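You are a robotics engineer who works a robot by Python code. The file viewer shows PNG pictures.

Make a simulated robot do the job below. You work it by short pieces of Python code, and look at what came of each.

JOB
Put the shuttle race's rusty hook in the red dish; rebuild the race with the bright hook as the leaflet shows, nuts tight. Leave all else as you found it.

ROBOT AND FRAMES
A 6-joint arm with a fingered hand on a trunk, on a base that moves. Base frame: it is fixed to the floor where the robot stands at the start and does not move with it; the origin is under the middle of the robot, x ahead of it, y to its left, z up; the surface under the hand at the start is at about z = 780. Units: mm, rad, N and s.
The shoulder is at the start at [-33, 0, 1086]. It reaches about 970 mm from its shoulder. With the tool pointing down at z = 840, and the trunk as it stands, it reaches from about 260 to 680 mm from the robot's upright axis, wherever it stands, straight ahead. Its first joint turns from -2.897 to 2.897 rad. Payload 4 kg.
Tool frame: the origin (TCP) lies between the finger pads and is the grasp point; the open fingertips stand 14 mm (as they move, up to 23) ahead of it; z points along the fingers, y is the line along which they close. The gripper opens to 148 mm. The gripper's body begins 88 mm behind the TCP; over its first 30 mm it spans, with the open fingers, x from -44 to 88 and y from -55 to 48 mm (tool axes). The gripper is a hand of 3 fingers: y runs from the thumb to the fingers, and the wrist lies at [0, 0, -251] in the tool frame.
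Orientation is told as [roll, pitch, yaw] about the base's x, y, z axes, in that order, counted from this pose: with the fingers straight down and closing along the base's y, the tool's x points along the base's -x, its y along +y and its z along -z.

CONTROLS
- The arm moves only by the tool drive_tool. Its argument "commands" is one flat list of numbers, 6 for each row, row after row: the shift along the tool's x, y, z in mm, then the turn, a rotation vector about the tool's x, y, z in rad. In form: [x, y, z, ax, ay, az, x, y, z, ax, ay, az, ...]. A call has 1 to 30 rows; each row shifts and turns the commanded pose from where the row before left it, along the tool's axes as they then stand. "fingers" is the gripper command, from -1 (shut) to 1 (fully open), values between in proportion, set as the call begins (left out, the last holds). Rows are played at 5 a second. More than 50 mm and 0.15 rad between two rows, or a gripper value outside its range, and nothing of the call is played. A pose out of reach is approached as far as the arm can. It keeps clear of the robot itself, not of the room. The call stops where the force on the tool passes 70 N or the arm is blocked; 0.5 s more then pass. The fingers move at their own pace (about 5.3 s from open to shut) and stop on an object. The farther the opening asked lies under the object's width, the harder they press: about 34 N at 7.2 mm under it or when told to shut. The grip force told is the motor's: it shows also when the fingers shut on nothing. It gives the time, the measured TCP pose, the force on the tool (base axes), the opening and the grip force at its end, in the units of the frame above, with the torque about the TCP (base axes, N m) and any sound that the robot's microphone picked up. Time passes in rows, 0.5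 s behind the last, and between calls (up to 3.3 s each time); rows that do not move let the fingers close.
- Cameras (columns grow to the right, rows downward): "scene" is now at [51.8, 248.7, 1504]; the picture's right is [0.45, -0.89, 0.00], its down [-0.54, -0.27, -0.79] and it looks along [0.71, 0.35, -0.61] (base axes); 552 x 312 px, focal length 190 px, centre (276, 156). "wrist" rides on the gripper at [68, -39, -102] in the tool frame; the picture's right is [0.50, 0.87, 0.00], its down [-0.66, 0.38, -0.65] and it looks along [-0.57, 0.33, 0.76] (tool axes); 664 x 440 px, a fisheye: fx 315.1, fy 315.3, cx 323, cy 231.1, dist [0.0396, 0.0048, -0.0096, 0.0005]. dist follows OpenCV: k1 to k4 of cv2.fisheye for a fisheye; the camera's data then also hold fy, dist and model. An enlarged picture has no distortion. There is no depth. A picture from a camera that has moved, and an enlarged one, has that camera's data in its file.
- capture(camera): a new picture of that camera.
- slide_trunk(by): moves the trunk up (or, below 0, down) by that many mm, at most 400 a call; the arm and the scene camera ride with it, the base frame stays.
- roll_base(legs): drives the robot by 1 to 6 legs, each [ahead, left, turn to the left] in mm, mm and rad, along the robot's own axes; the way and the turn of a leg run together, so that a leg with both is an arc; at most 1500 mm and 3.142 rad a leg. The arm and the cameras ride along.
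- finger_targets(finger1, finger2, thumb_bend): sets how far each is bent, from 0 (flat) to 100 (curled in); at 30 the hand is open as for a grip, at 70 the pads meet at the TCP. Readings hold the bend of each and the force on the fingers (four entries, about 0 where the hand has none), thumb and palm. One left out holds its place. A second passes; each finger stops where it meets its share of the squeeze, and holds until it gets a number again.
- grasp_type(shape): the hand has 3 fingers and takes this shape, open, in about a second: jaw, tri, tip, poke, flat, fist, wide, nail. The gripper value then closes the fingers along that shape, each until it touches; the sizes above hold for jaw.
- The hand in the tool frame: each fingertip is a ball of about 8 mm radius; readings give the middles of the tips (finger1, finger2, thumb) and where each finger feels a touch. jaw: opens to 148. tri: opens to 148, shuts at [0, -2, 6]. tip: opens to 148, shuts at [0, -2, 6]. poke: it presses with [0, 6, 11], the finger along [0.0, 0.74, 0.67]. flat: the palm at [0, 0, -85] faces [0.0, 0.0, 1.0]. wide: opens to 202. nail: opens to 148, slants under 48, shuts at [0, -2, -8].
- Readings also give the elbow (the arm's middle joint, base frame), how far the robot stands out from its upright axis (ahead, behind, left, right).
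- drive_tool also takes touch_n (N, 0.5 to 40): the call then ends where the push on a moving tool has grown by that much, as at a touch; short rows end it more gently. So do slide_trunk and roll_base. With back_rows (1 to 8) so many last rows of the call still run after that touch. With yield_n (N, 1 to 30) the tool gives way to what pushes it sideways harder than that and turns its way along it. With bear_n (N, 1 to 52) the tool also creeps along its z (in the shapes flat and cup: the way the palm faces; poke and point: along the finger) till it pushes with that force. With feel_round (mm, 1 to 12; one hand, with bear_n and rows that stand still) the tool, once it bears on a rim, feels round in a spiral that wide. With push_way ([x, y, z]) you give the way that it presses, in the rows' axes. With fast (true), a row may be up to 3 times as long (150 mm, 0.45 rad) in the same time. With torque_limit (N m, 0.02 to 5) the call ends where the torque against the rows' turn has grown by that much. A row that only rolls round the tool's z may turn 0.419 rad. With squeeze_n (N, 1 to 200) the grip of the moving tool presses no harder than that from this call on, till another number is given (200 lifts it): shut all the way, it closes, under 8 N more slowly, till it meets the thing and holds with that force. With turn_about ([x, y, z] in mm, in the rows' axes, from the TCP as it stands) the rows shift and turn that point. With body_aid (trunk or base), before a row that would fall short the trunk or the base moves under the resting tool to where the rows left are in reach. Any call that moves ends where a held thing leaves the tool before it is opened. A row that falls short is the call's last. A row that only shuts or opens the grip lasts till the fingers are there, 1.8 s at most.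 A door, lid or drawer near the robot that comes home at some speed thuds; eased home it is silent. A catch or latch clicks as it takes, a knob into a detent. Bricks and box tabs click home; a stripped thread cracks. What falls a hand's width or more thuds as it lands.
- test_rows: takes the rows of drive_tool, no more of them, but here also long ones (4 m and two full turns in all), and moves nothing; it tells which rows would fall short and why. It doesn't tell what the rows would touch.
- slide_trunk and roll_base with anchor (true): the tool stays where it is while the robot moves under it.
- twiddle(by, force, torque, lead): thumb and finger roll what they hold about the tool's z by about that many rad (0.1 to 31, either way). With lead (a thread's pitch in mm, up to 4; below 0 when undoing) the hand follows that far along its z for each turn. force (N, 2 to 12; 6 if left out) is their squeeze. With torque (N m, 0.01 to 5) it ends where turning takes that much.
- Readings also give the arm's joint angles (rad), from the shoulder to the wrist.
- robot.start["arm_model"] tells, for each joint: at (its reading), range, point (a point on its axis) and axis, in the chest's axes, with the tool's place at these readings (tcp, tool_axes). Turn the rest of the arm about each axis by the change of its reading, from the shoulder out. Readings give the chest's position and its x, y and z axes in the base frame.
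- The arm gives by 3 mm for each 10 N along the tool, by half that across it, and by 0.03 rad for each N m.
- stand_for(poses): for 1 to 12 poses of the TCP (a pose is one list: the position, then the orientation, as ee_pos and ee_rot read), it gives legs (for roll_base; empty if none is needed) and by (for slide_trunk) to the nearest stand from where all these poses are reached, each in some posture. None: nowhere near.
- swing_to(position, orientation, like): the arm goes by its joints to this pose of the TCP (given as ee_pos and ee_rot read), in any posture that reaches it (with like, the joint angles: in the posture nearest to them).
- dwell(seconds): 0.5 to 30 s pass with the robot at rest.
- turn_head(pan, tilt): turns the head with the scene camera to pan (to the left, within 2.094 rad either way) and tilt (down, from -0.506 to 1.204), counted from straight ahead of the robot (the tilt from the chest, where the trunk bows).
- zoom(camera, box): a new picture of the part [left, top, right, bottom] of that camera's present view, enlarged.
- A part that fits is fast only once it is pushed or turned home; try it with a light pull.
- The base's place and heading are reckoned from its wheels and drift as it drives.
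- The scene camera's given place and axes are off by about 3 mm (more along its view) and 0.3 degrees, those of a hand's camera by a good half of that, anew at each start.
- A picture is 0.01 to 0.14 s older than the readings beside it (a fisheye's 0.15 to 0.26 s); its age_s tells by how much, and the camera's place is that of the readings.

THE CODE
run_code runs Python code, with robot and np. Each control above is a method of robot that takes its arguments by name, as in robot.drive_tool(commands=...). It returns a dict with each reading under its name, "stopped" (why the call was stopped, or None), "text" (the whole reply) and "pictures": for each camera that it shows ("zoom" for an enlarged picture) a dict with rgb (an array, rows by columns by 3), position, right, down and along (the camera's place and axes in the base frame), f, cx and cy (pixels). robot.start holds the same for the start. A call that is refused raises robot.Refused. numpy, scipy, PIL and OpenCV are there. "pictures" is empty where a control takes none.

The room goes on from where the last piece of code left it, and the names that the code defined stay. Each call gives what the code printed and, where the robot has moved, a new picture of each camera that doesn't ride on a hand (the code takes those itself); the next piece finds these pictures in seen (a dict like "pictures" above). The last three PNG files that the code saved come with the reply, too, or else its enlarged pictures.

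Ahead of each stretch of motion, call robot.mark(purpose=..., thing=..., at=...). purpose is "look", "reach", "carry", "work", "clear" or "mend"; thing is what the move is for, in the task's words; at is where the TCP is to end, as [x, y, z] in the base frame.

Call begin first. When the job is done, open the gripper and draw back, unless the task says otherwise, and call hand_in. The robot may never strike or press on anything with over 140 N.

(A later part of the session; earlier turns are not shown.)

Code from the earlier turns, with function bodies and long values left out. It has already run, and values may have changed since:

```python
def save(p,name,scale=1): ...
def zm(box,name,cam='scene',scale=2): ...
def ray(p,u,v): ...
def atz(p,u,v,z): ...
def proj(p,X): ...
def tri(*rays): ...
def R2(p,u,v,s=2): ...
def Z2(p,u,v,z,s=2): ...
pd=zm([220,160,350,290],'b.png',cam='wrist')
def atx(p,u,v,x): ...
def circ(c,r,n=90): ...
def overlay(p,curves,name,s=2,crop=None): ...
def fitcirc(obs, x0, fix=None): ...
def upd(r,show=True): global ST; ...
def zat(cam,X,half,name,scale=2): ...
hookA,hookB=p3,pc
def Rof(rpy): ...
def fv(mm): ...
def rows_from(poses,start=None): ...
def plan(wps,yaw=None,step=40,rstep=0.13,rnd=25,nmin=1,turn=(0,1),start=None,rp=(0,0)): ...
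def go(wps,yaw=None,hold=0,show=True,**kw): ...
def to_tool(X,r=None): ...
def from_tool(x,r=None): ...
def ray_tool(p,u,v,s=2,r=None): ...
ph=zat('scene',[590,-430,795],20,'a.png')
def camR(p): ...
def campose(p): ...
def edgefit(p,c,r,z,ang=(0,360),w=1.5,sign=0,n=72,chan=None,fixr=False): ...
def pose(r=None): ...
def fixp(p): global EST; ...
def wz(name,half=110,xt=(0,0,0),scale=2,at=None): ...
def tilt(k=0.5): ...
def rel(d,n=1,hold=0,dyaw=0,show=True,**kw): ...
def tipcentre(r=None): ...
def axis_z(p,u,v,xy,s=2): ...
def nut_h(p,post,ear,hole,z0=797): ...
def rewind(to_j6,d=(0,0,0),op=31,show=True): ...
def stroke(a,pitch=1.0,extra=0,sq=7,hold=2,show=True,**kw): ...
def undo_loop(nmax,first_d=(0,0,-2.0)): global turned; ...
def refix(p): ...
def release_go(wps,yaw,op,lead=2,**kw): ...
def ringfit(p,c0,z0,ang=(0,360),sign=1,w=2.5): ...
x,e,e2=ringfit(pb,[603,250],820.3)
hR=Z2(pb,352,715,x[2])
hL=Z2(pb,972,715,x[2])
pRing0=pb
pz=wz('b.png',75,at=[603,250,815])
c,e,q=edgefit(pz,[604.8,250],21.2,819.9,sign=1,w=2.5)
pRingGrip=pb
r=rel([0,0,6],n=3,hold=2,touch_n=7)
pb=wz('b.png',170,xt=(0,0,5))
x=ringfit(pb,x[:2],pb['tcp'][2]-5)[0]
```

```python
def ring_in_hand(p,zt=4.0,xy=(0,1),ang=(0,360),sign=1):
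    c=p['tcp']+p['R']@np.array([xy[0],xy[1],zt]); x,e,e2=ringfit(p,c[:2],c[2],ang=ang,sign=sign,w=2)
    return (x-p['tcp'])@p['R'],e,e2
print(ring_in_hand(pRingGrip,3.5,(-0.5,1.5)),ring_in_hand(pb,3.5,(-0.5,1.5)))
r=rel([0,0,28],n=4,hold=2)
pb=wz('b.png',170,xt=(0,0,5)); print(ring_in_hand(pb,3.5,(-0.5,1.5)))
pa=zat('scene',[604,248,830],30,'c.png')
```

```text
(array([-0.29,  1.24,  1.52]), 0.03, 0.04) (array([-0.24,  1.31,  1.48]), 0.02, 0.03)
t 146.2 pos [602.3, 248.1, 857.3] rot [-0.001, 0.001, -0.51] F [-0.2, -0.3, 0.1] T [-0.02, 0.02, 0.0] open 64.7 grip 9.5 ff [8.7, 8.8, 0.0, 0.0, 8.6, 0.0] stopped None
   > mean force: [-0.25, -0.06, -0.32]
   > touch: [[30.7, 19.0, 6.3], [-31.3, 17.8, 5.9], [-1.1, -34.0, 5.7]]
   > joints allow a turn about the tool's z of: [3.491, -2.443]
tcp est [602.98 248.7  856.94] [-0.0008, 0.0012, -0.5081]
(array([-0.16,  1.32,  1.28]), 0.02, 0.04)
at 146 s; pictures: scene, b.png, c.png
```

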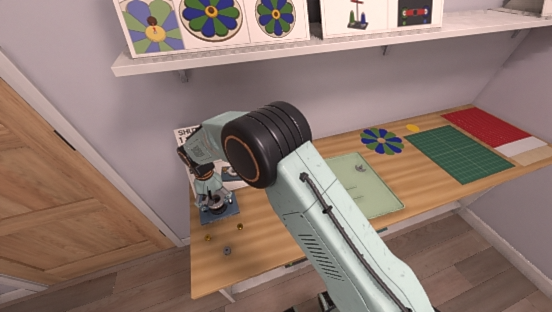

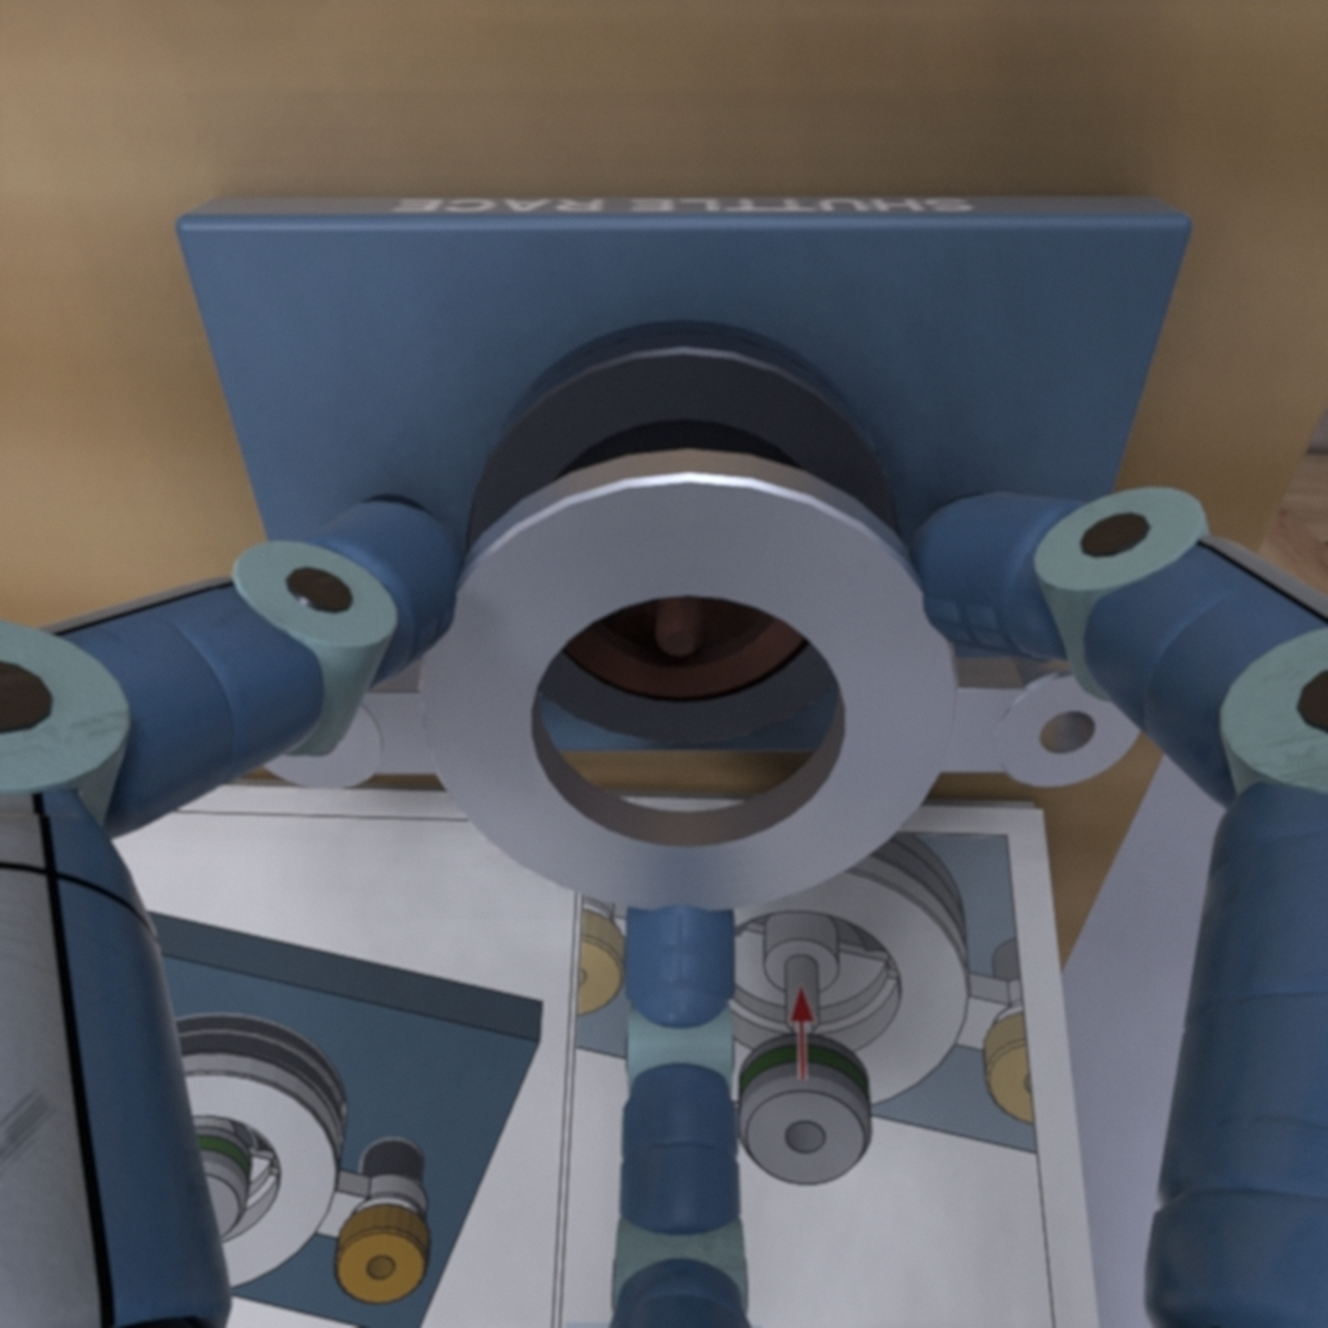

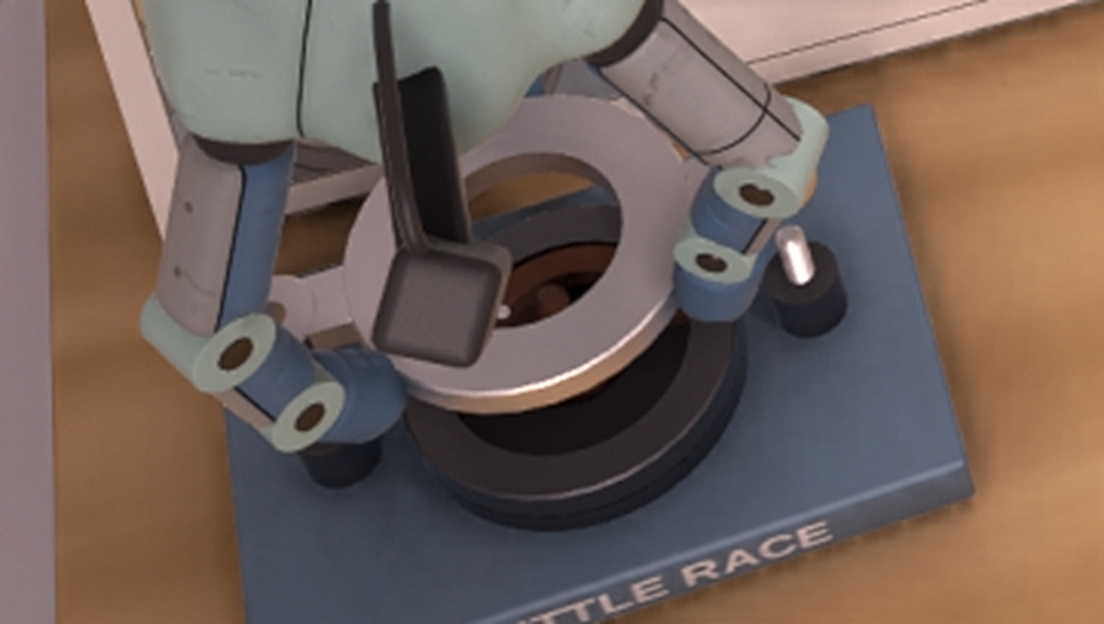

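```python
r=go([[562,66,858],[560,60,801]],-0.509,rnd=45,step=30)
assert not r['stopped']
r=upd(robot.drive_tool(commands=[0,0,1.5,0,0,0]*9,touch_n=3)); print(r['fingertips'])
pb=wz('b.png',170,xt=(0,0,5)); print(ring_in_hand(pb,1.4,(-0.2,1.3),sign=0))
pa=zat('scene',[604,248,815],26,'c.png')
pRaceOld=pa
```

```text
t 148.9 pos [560.3, 60.2, 800.6] rot [-0.001, 0.001, -0.51] F [-0.7, 0.8, -0.1] T [0.01, -0.01, -0.04] open 64.8 grip 10.4 ff [8.9, 9.3, 0.0, 0.1, 9.3, 0.0] stopped None
   > touch: [[31.7, 18.9, 5.7], [-31.3, 18.0, 5.9], [-0.8, -35.1, 5.7]]
   > joints allow a turn about the tool's z of: [3.84, -2.094]
t 150.5 pos [561.1, 59.8, 795.3] rot [-0.001, 0.001, -0.51] F [-0.1, -0.3, -0.2] T [0.0, -0.01, -0.01] open 65.2 grip 9.9 ff [10.2, 9.4, 0.1, 0.0, 9.6, 0.0] stopped stopped in row 6: the force on the tool changed by as much as was asked; the commanded pose now lies on the row's line, as far along as the tool got
   > touch: [[31.7, 19.1, 5.5], [-30.6, 18.7, 5.8], [-0.9, -35.2, 6.8]]
   > joints allow a turn about the tool's z of: [3.84, -2.094]
   > stopped in row 6: the force on the tool changed by as much as was asked; the commanded pose now lies on the row's line, as far along as the tool got
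[[36.1, 20.1, 5.9], [-35.6, 19.7, 5.7], [0.0, -39.6, 6.3]]
tcp est [561.24  60.14 794.79] [-0.0008, -0.0001, -0.5101]
(array([-0.16,  1.03,  0.99]), 0.05, 0.15)
at 151 s; pictures: scene, b.png, c.png
```

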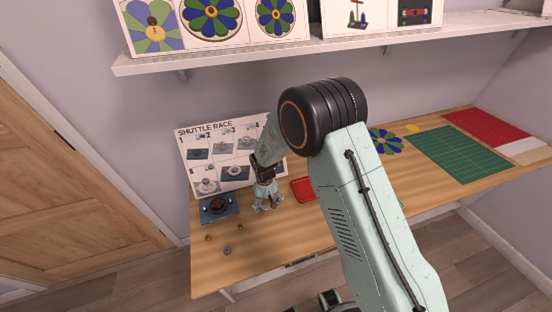

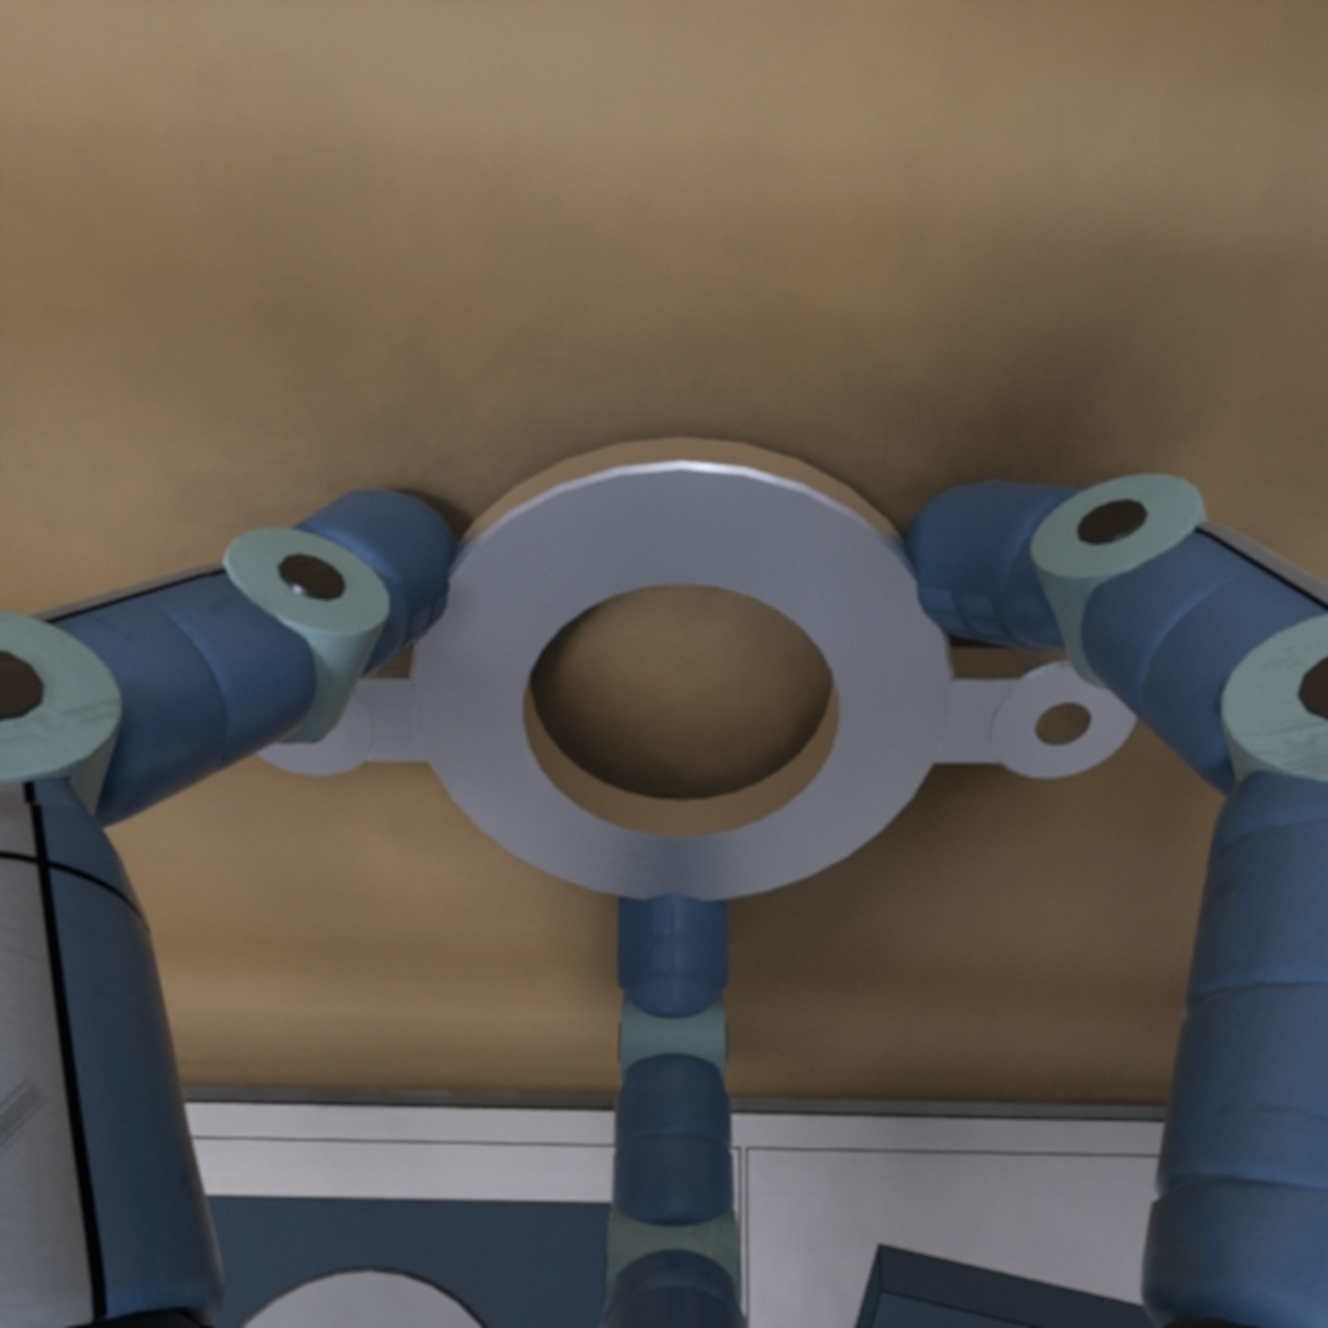

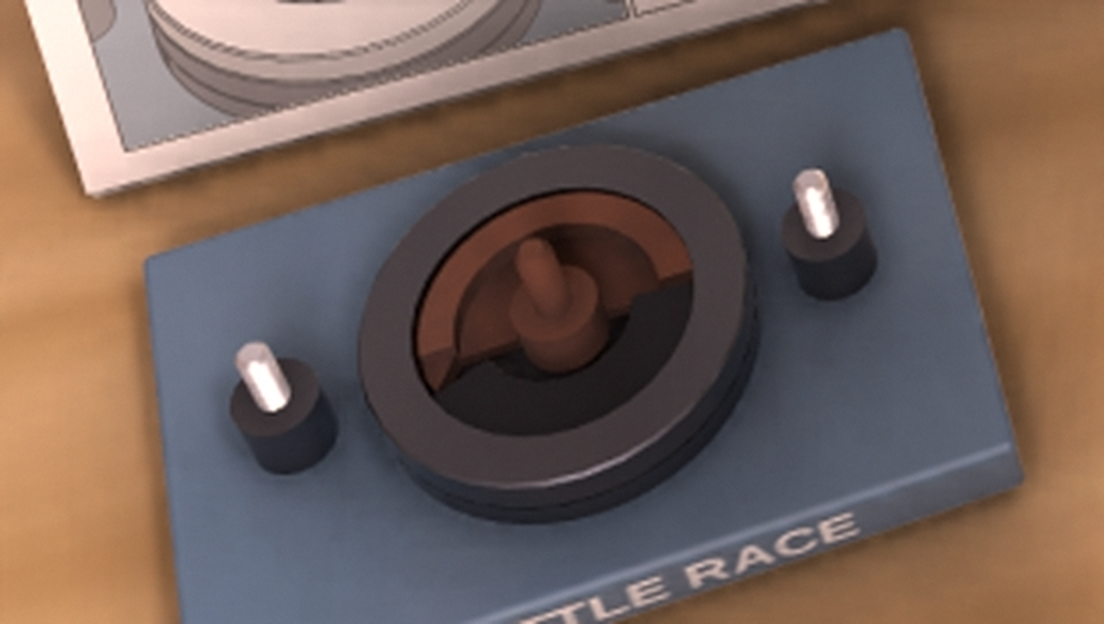

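```python
PRING=from_tool([-0.16,1.1,0]); print(PRING)
robot.mark(purpose='clear',thing='ring of the shuttle race',at=[561,60,825])
r=upd(robot.drive_tool(commands=[0]*6+[0,0,-5,0,0,0, 0,0,-12,0,0,0, 0,0,-13,0,0,0],fingers=fv(80)))
robot.mark(purpose='reach',thing='rusty hook',at=[603.5,249,831])
r=go([[565,85,866],[603.5,249,868],[603.5,249,856]],-0.509,rnd=35,step=30,fingers=fv(22),hold=1); print(r['fingertips'],tipcentre())
pb=wz('a.png',100,xt=(0,0,30))
pa=zat('scene',[561,60,790],26,'c.png')
```

```text
[561.92  61.02 794.79]
t 152.4 pos [561.7, 60.5, 826.0] rot [-0.001, 0.001, -0.51] F [-0.5, 0.5, 0.5] T [0.0, -0.02, 0.04] open 80.7 grip 0.3 ff [0.0, 0.0, 0.0, 0.0, 0.0, 0.0] stopped None
   > joints allow a turn about the tool's z of: [3.84, -2.094]
t 154.8 pos [602.3, 247.4, 855.5] rot [-0.003, 0.001, -0.51] F [-0.8, 0.5, 0.4] T [0.01, 0.01, -0.01] open 22.0 grip 0.0 ff [0.0, 0.1, 0.0, 0.0, 0.0, 0.1] stopped None
   > joints allow a turn about the tool's z of: [3.491, -2.443]
[[15.4, 9.2, 5.8], [-15.5, 9.0, 5.9], [-0.2, -19.3, 6.6]] [ 0.01 -0.9  18.4 ]
tcp est [602.28 247.94 855.93] [-0.0005, 0.0003, -0.5092]
at 155 s; pictures: scene, a.png, c.png
```

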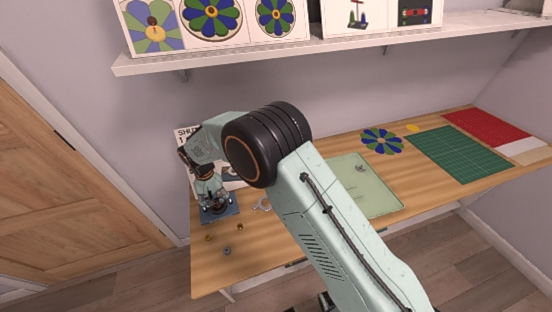

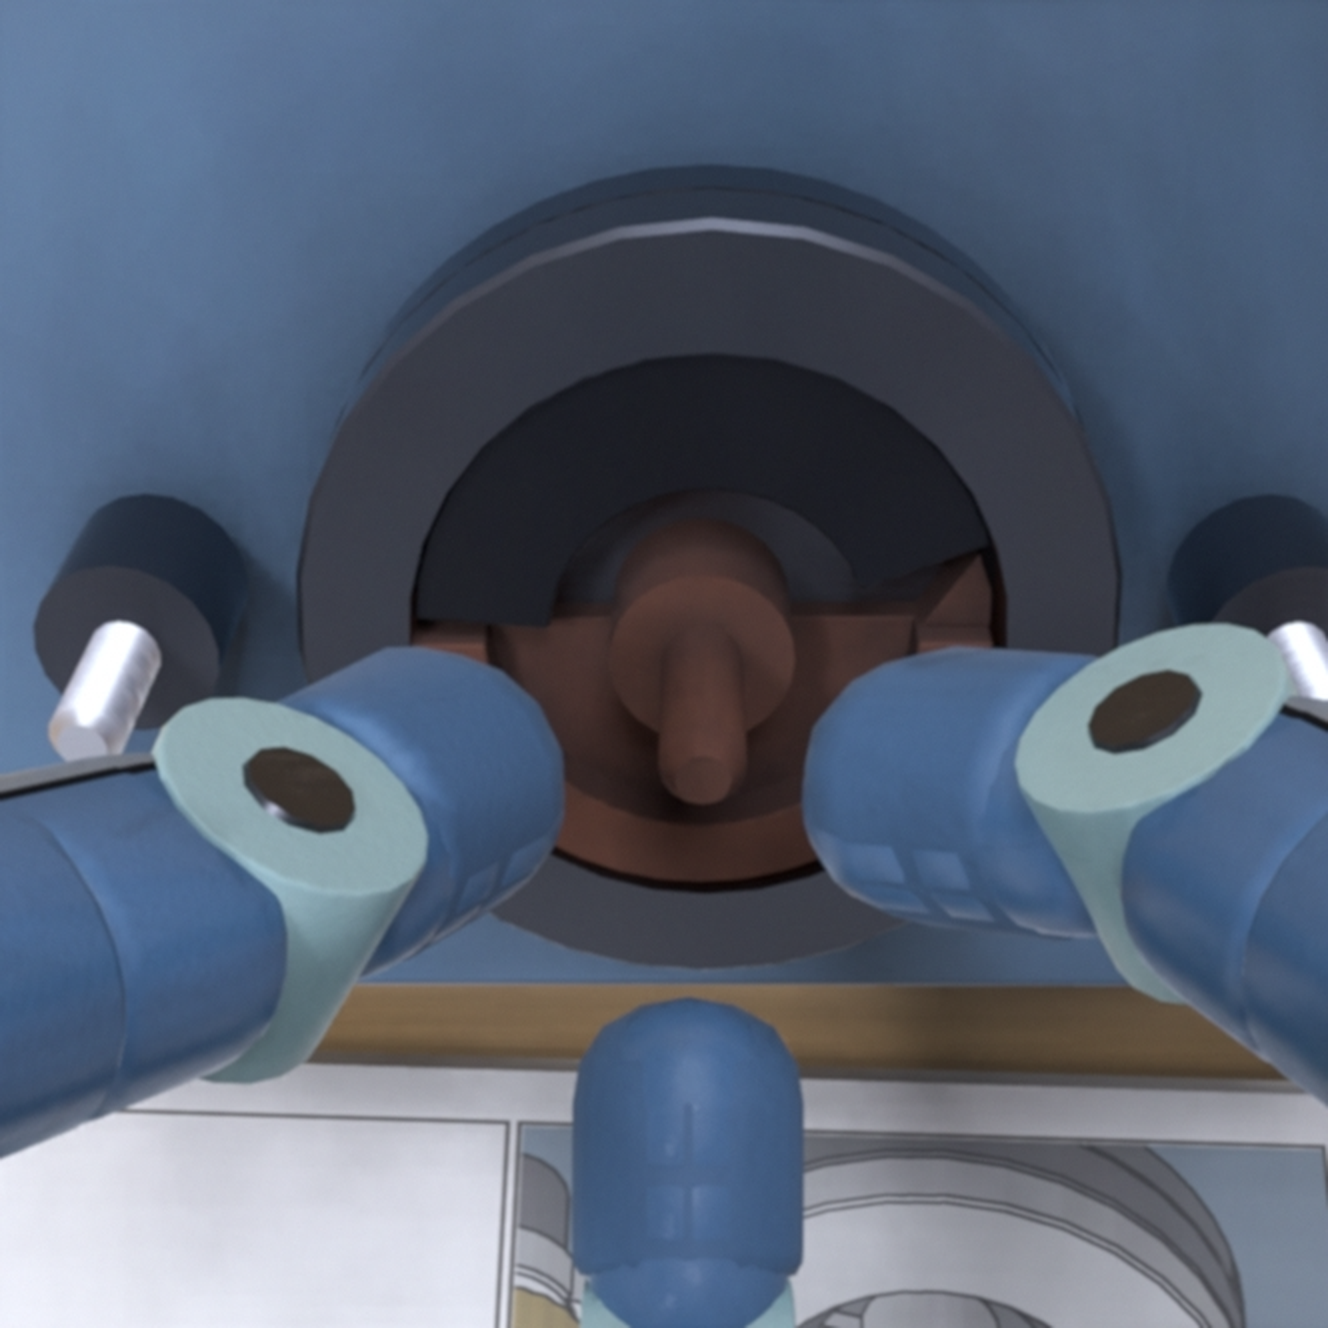

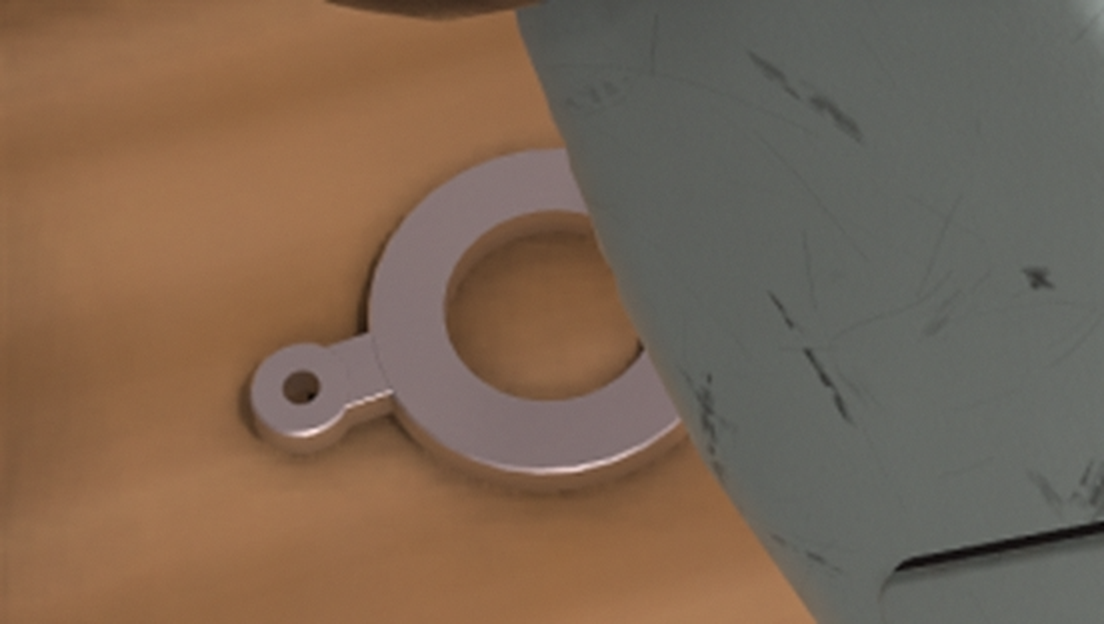

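```python
def gam(p,g=0.55):
    p=dict(p); p['rgb']=(255*(np.asarray(p['rgb'])/255.)**g).astype('uint8'); return p
pHookOld=pb
for z in (811.5,812.7,814):
    c,e,q=edgefit(pb,[604,249.8],26.3,z,ang=(-22,22,100,260),sign=1,w=2); print(z,c,e,'postR',fitcirc([(pb,[(36,630),(120,567),(219,660),(80,577),(190,603)],2)],[604,198,z,8],{2:z})[0],'studs',Z2(pb,125,621,z),Z2(pb,1296,622,z))
z=812.7; c,e,q=edgefit(pb,[604,249.8],26.3,z,ang=(-22,22,100,260),sign=1,w=2)
for zh in (814,815,816,817): print(zh,fitcirc([(pb,[(610,660),(703,576),(795,660),(650,727),(755,727)],2)],[604,249,zh,8],{2:zh}))
print('tip',axis_z(pb,702,779,[c[0],c[1]-0.6]))
print('rim outer',Z2(pb,702,882,812.2),'rim inner',Z2(pb,702,823,812.2),'endR',Z2(pb,450,646,812.2),'endL',Z2(pb,950,646,812.2))
pz=wz('b.png',60,at=[604,250,812]); save(gam(pz),'b.png',2); pHookOldZ=pz
```

```text
811.5 [603.43 249.93  26.26] 0.04 postR [604.28 198.74 811.5    7.93] studs [601.25 198.98 811.5 ] [599.87 301.27 811.5 ]
812.7 [602.77 249.89  26.05] 0.03 postR [603.61 199.12 812.7    7.86] studs [600.61 199.37 812.7 ] [599.24 300.83 812.7 ]
814 [602.33 249.87  26.02] 0.05 postR [602.89 199.54 814.     7.79] studs [599.92 199.78 814.  ] [598.56 300.35 814.  ]
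814 (array([603.09, 249.48, 814.  ,   8.07]), 0.02)
815 (array([602.54, 249.46, 815.  ,   8.02]), 0.02)
816 (array([601.98, 249.44, 816.  ,   7.96]), 0.02)
817 (array([601.43, 249.42, 817.  ,   7.91]), 0.02)
tip [602.77 249.26 833.37]
rim outer [627.95 249.98 812.2 ] rim inner [621.14 249.83 812.2 ] endR [602.89 227.31 812.2 ] endL [602.26 271.19 812.2 ]
tcp est [602.28 247.94 855.93] [-0.0005, 0.0003, -0.5092]
at 155 s; pictures: b.png
```

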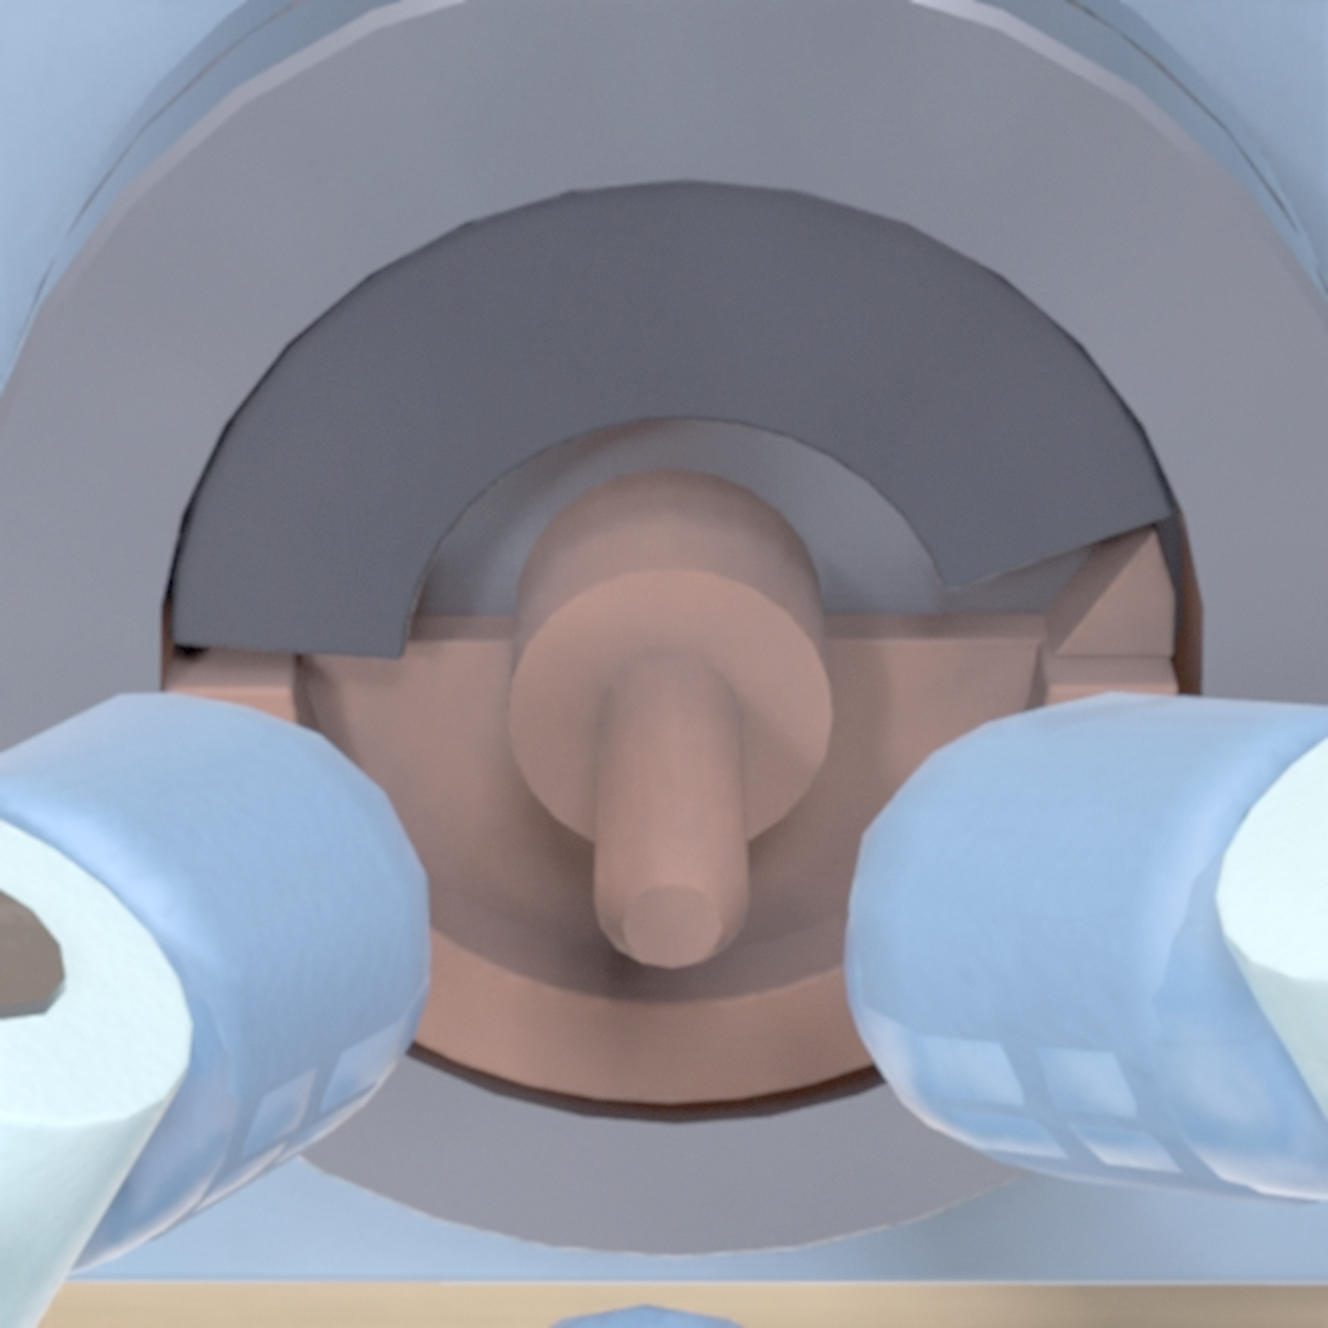

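```python
r=go([[603.0,249.4,831]],-0.509,step=10,rp=tilt(1),hold=1)
pb=wz('a.png',80,xt=(0,0,10),scale=1)
r=upd(robot.drive_tool(commands=[0]*18,fingers=-1,squeeze_n=8)); print(r['fingertips'],tipcentre())
pb=wz('b.png',80,xt=(0,0,10)); pHookGripOld=pb
```

```text
t 156.0 pos [603.3, 250.4, 829.2] rot [-0.001, 0.001, -0.51] F [0.6, 0.4, -0.2] T [-0.03, -0.02, 0.0] open 22.0 grip 0.1 ff [0.1, 0.0, 0.0, 0.0, 0.1, 0.1] stopped None
   > joints allow a turn about the tool's z of: [3.491, -2.443]
tcp est [603.59 249.71 829.84] [0.0007, 0.0008, -0.5104]
t 157.8 pos [603.3, 250.4, 829.5] rot [-0.001, 0.001, -0.51] F [-0.9, -0.7, -0.2] T [-0.02, 0.0, 0.0] open 3.3 grip 5.8 ff [5.6, 4.9, 0.1, 0.0, 5.3, 0.0] stopped None
   > mean force: [-0.08, 0.1, 0.22]
   > touch: [[3.5, 1.5, 7.7], [-3.3, 2.4, 7.9], [0.0, -4.0, 6.6]]
   > joints allow a turn about the tool's z of: [3.491, -2.443]
[[7.9, 4.4, 5.5], [-9.2, 4.1, 6.1], [0.3, -9.5, 6.3]] [-0.58  0.01  9.55]
tcp est [603.61 249.74 830.16] [0.0014, 0.0006, -0.5104]
at 158 s; pictures: scene, a.png, b.png
```

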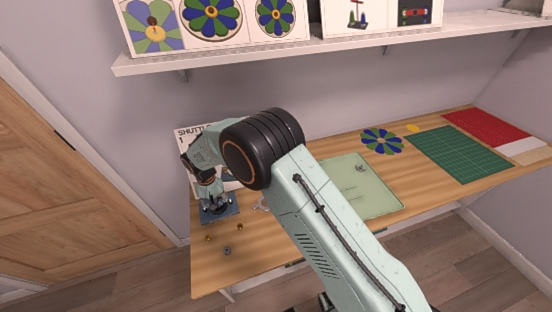

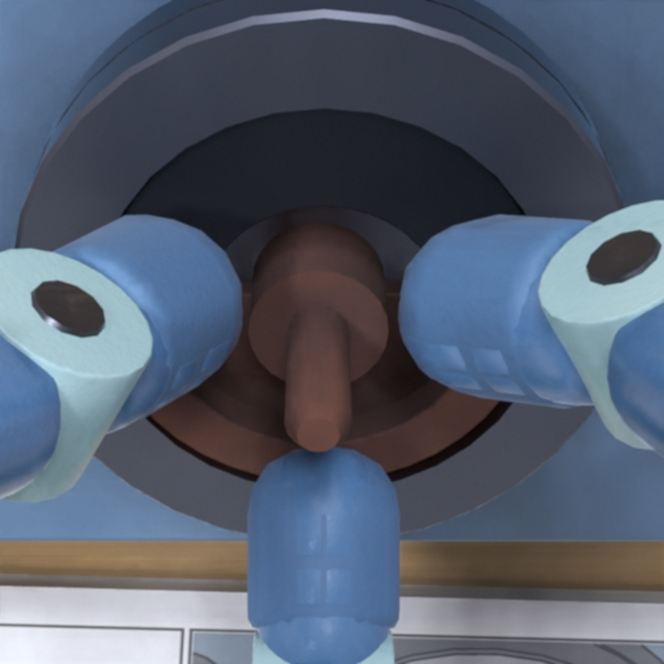

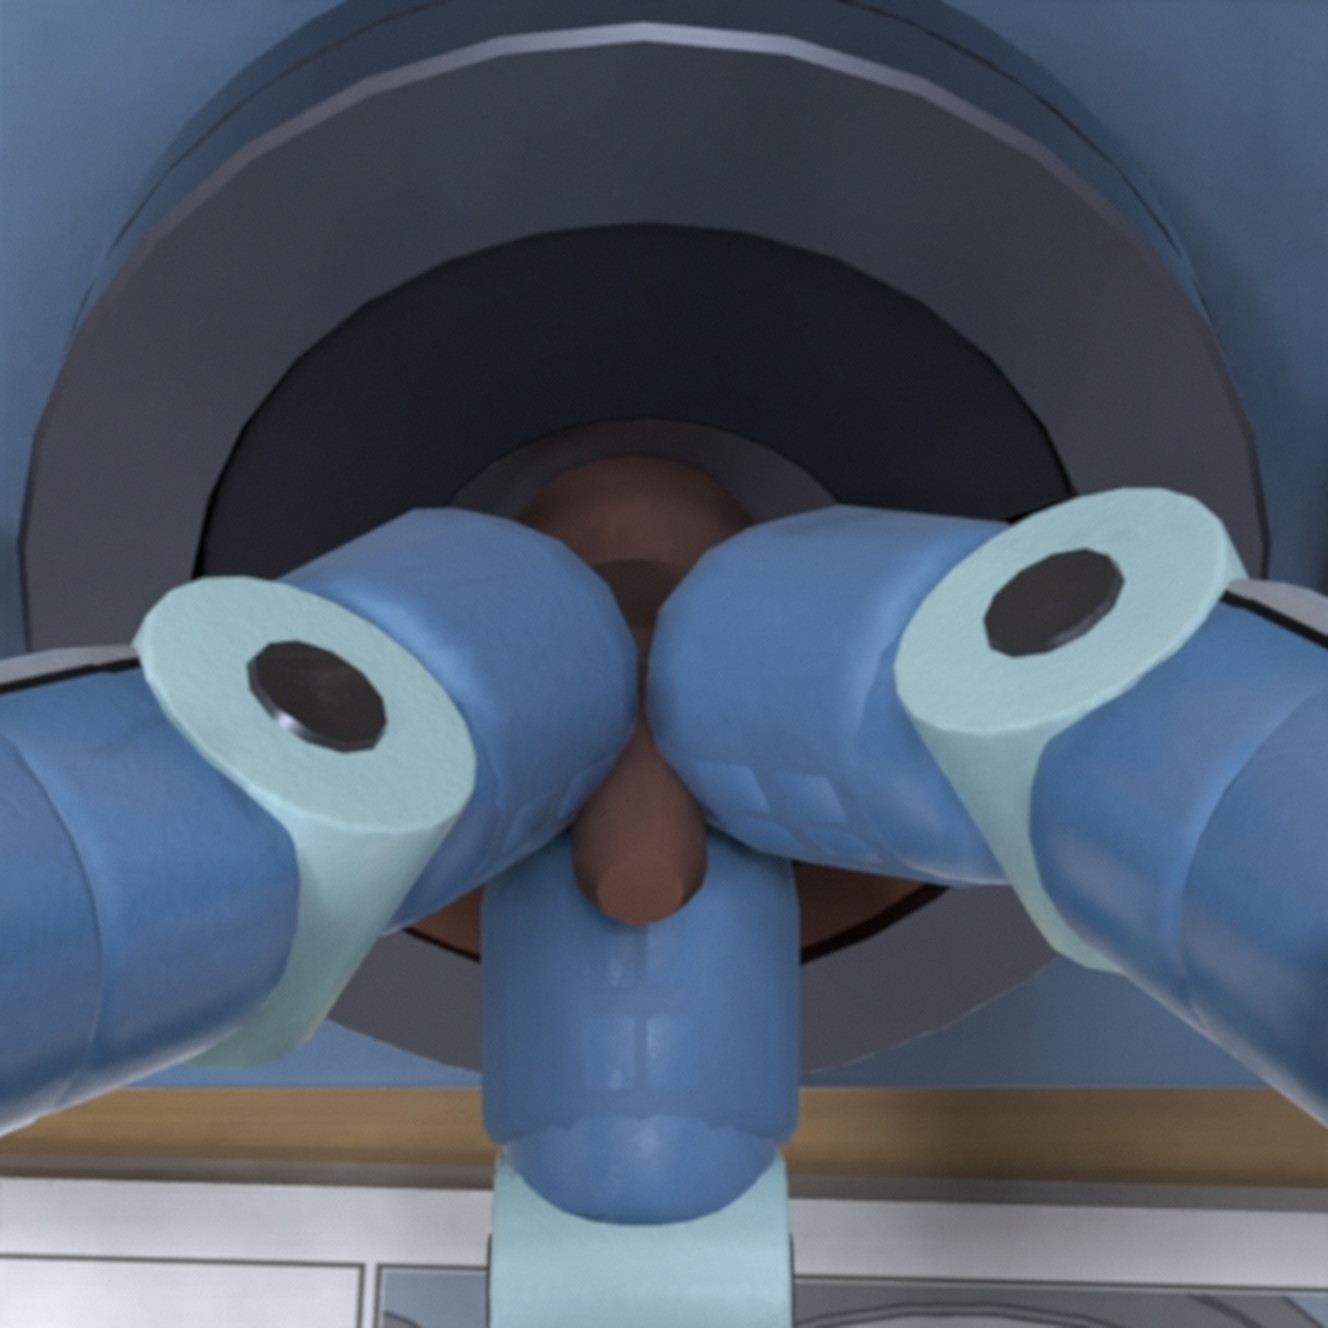

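```python
robot.mark(purpose='carry',thing='rusty hook',at=[553,-120,812])
r=rel([0,0,10],n=3,touch_n=4)
assert not r['stopped']
r=rel([0,0,28],n=3,hold=1)
pb=wz('b.png',110,xt=(0,0,20))
pa=zat('scene',[604,248,830],30,'c.png')
# dish from the first pictures
print([Z2(pd,u,v,800) for u,v in [(400,270),(1185,610),(810,1120),(90,830)]])
```

```text
t 158.8 pos [602.7, 249.9, 839.6] rot [-0.001, 0.001, -0.51] F [-1.0, 0.0, -0.5] T [0.02, 0.0, 0.05] open 3.6 grip 5.2 ff [5.4, 4.6, 0.0, 0.1, 5.0, 0.1] stopped None
   > touch: [[3.5, 1.5, 8.2], [-4.2, 2.3, 6.5], [0.0, -3.8, 6.1]]
   > joints allow a turn about the tool's z of: [3.491, -2.443]
t 159.7 pos [601.7, 249.6, 868.5] rot [-0.001, 0.001, -0.51] F [0.7, 0.1, -0.2] T [0.02, -0.02, -0.03] open 3.6 grip 5.4 ff [5.4, 4.7, 0.0, 0.0, 5.2, 0.0] stopped None
   > touch: [[3.6, 1.5, 7.7], [-3.4, 2.5, 7.4], [0.5, -4.0, 6.1]]
   > joints allow a turn about the tool's z of: [3.491, -2.443]
tcp est [602.36 249.98 867.75] [0.0015, 0.0007, -0.5083]
[array([ 514.32, -179.73,  800.  ]), array([511.65, -67.53, 800.  ]), array([628.26, -64.93, 800.  ]), array([ 624.79, -182.61,  800.  ])]
at 160 s; pictures: scene, b.png, c.png
```

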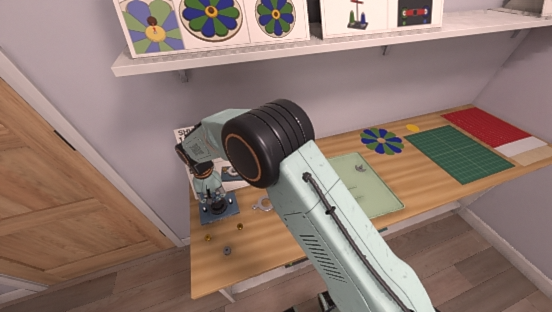

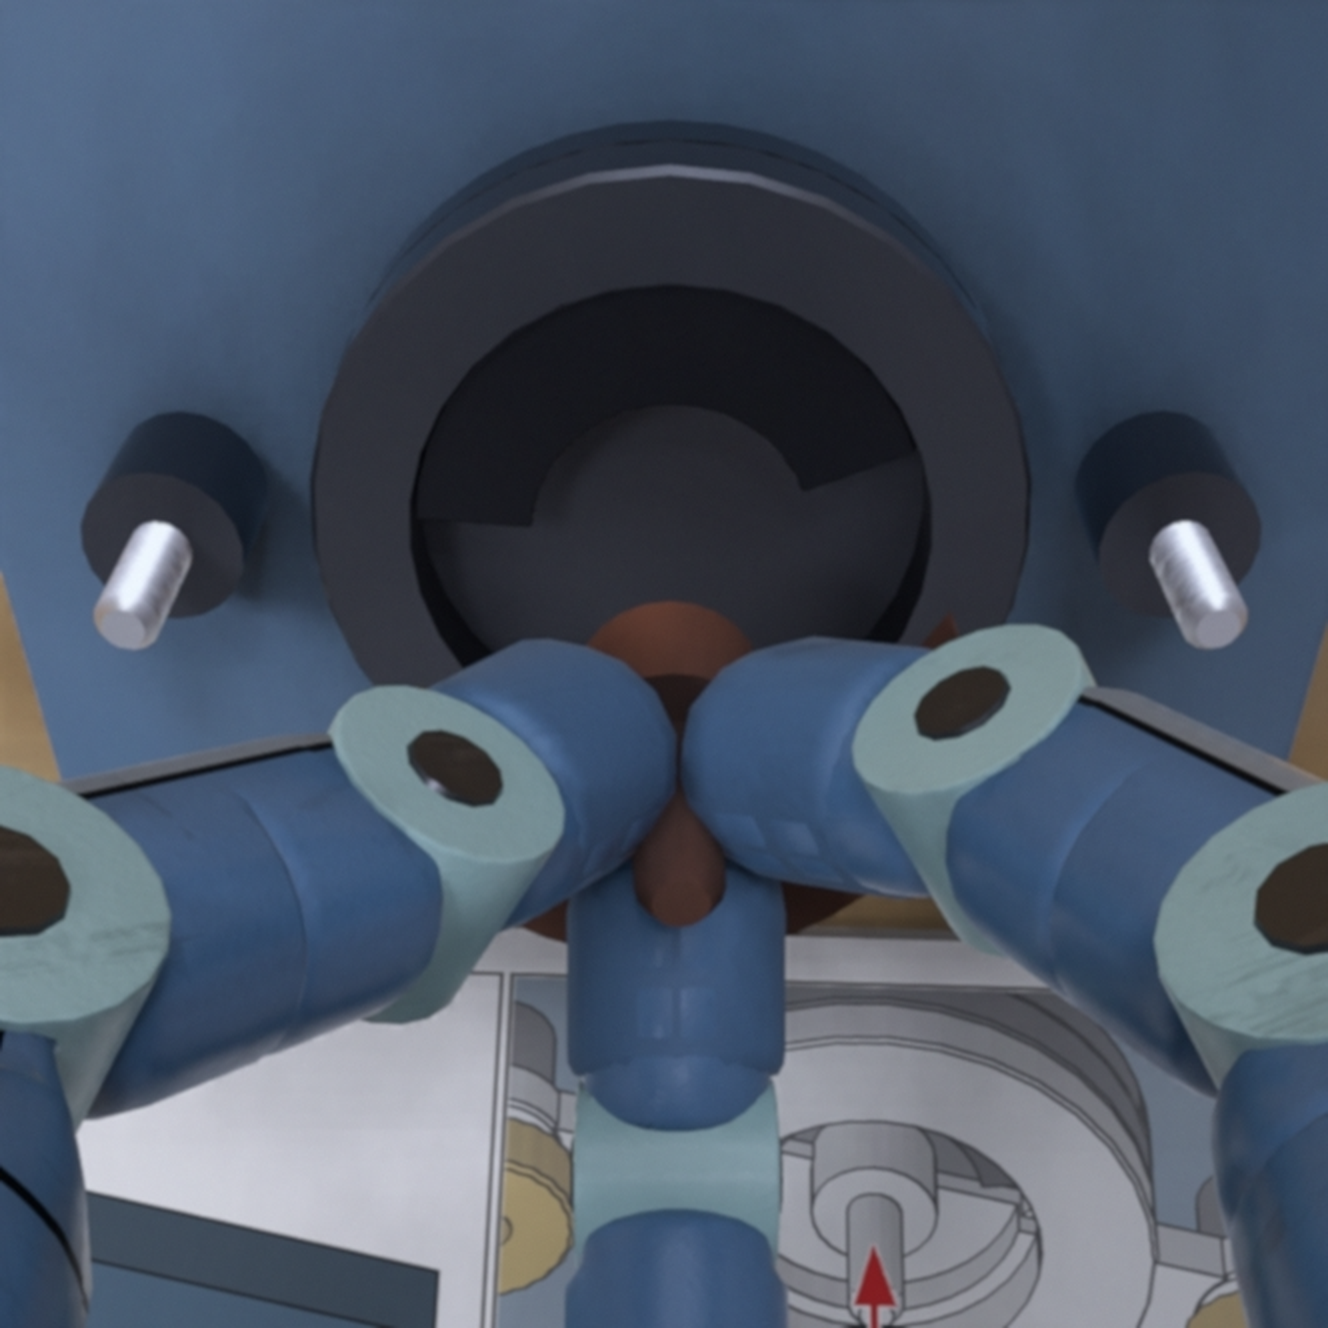

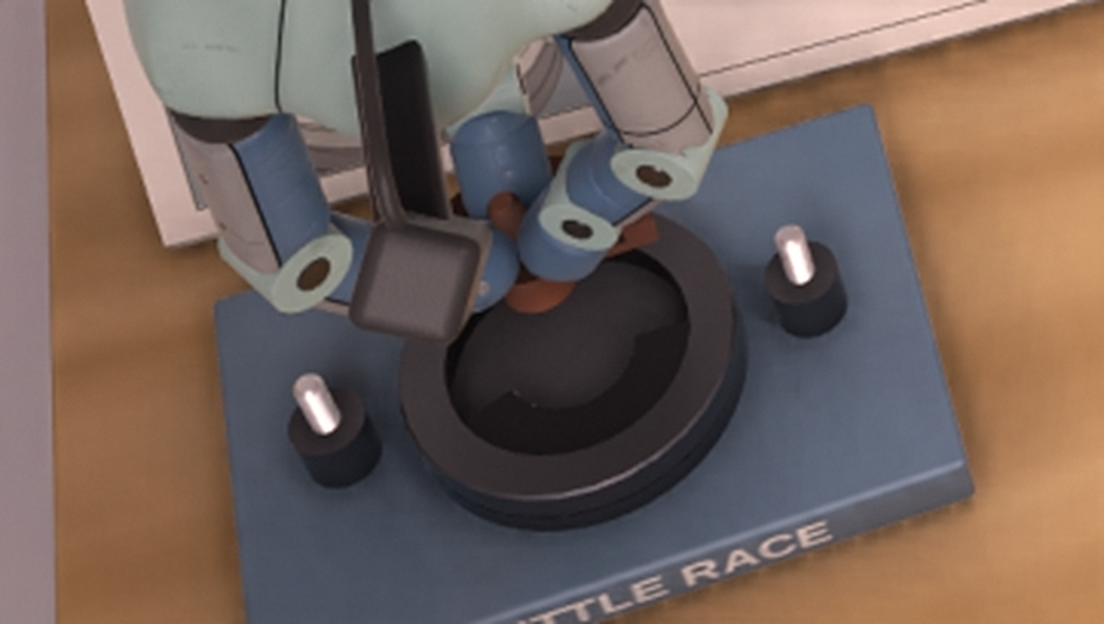

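```python
pEmpty=pb
a=Z2(hookB,922,975,790);b=Z2(hookB,672,568,790); print(a,b,(a+b)/2,np.linalg.norm(a-b),np.degrees(np.arctan2(*(b-a)[1::-1])))
a=Z2(ph,426,265,795);b=Z2(ph,712,384,795); print(a,b,(a+b)/2,np.linalg.norm(a-b),np.degrees(np.arctan2(*(b-a)[1::-1])))
r=go([[562,-116,868],[560,-122,820]],-0.1,rnd=50,step=40)
assert not r['stopped']
pb=wz('a.png',170,xt=(0,0,30),scale=1)
r=upd(robot.drive_tool(commands=[0,0,1.5,0,0,0]*11,touch_n=2.5)); print(r['fingertips'])
pb=wz('b.png',170,xt=(0,0,20))
```

```text
[ 609.46 -411.98  790.  ] [ 568.71 -442.18  790.  ] [ 589.09 -427.08  790.  ] 50.72163344892145 -143.46425434280076
[ 606.88 -415.84  795.  ] [ 566.71 -445.48  795.  ] [ 586.8  -430.66  795.  ] 49.9255224288576 -143.56844655922487
t 163.0 pos [560.1, -120.8, 822.2] rot [-0.003, -0.005, -0.1] F [0.0, 0.9, 0.0] T [-0.03, 0.01, 0.02] open 3.6 grip 5.5 ff [5.3, 5.1, 0.0, 0.1, 5.7, 0.0] stopped None
   > touch: [[4.4, 1.1, 7.6], [-3.9, 2.3, 7.6], [0.2, -4.6, 6.1]]
   > joints allow a turn about the tool's z of: [4.712, -1.222]
tcp est [ 560.56 -120.59  822.35] [-0.003, -0.0061, -0.0984]
t 165.5 pos [560.8, -123.1, 809.1] rot [-0.001, -0.003, -0.102] F [0.6, -1.2, 0.2] T [0.04, -0.02, 0.01] open 4.6 grip 6.4 ff [5.5, 6.2, 0.0, 0.0, 6.0, 0.0] stopped stopped in row 10: the force on the tool changed by as much as was asked; the commanded pose now lies on the row's line, as far along as the tool got
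   > touch: [[5.7, 1.7, 9.0], [-4.1, 1.8, 8.9], [-0.4, -4.2, 5.9]]
   > joints allow a turn about the tool's z of: [4.712, -1.222]
   > stopped in row 10: the force on the tool changed by as much as was asked; the commanded pose now lies on the row's line, as far along as the tool got
[[7.6, 4.5, 5.8], [-9.2, 4.1, 6.1], [0.1, -10.0, 5.5]]
tcp est [ 560.98 -122.38  809.5 ] [-0.0026, -0.003, -0.1003]
at 166 s; pictures: scene, a.png, b.png
```

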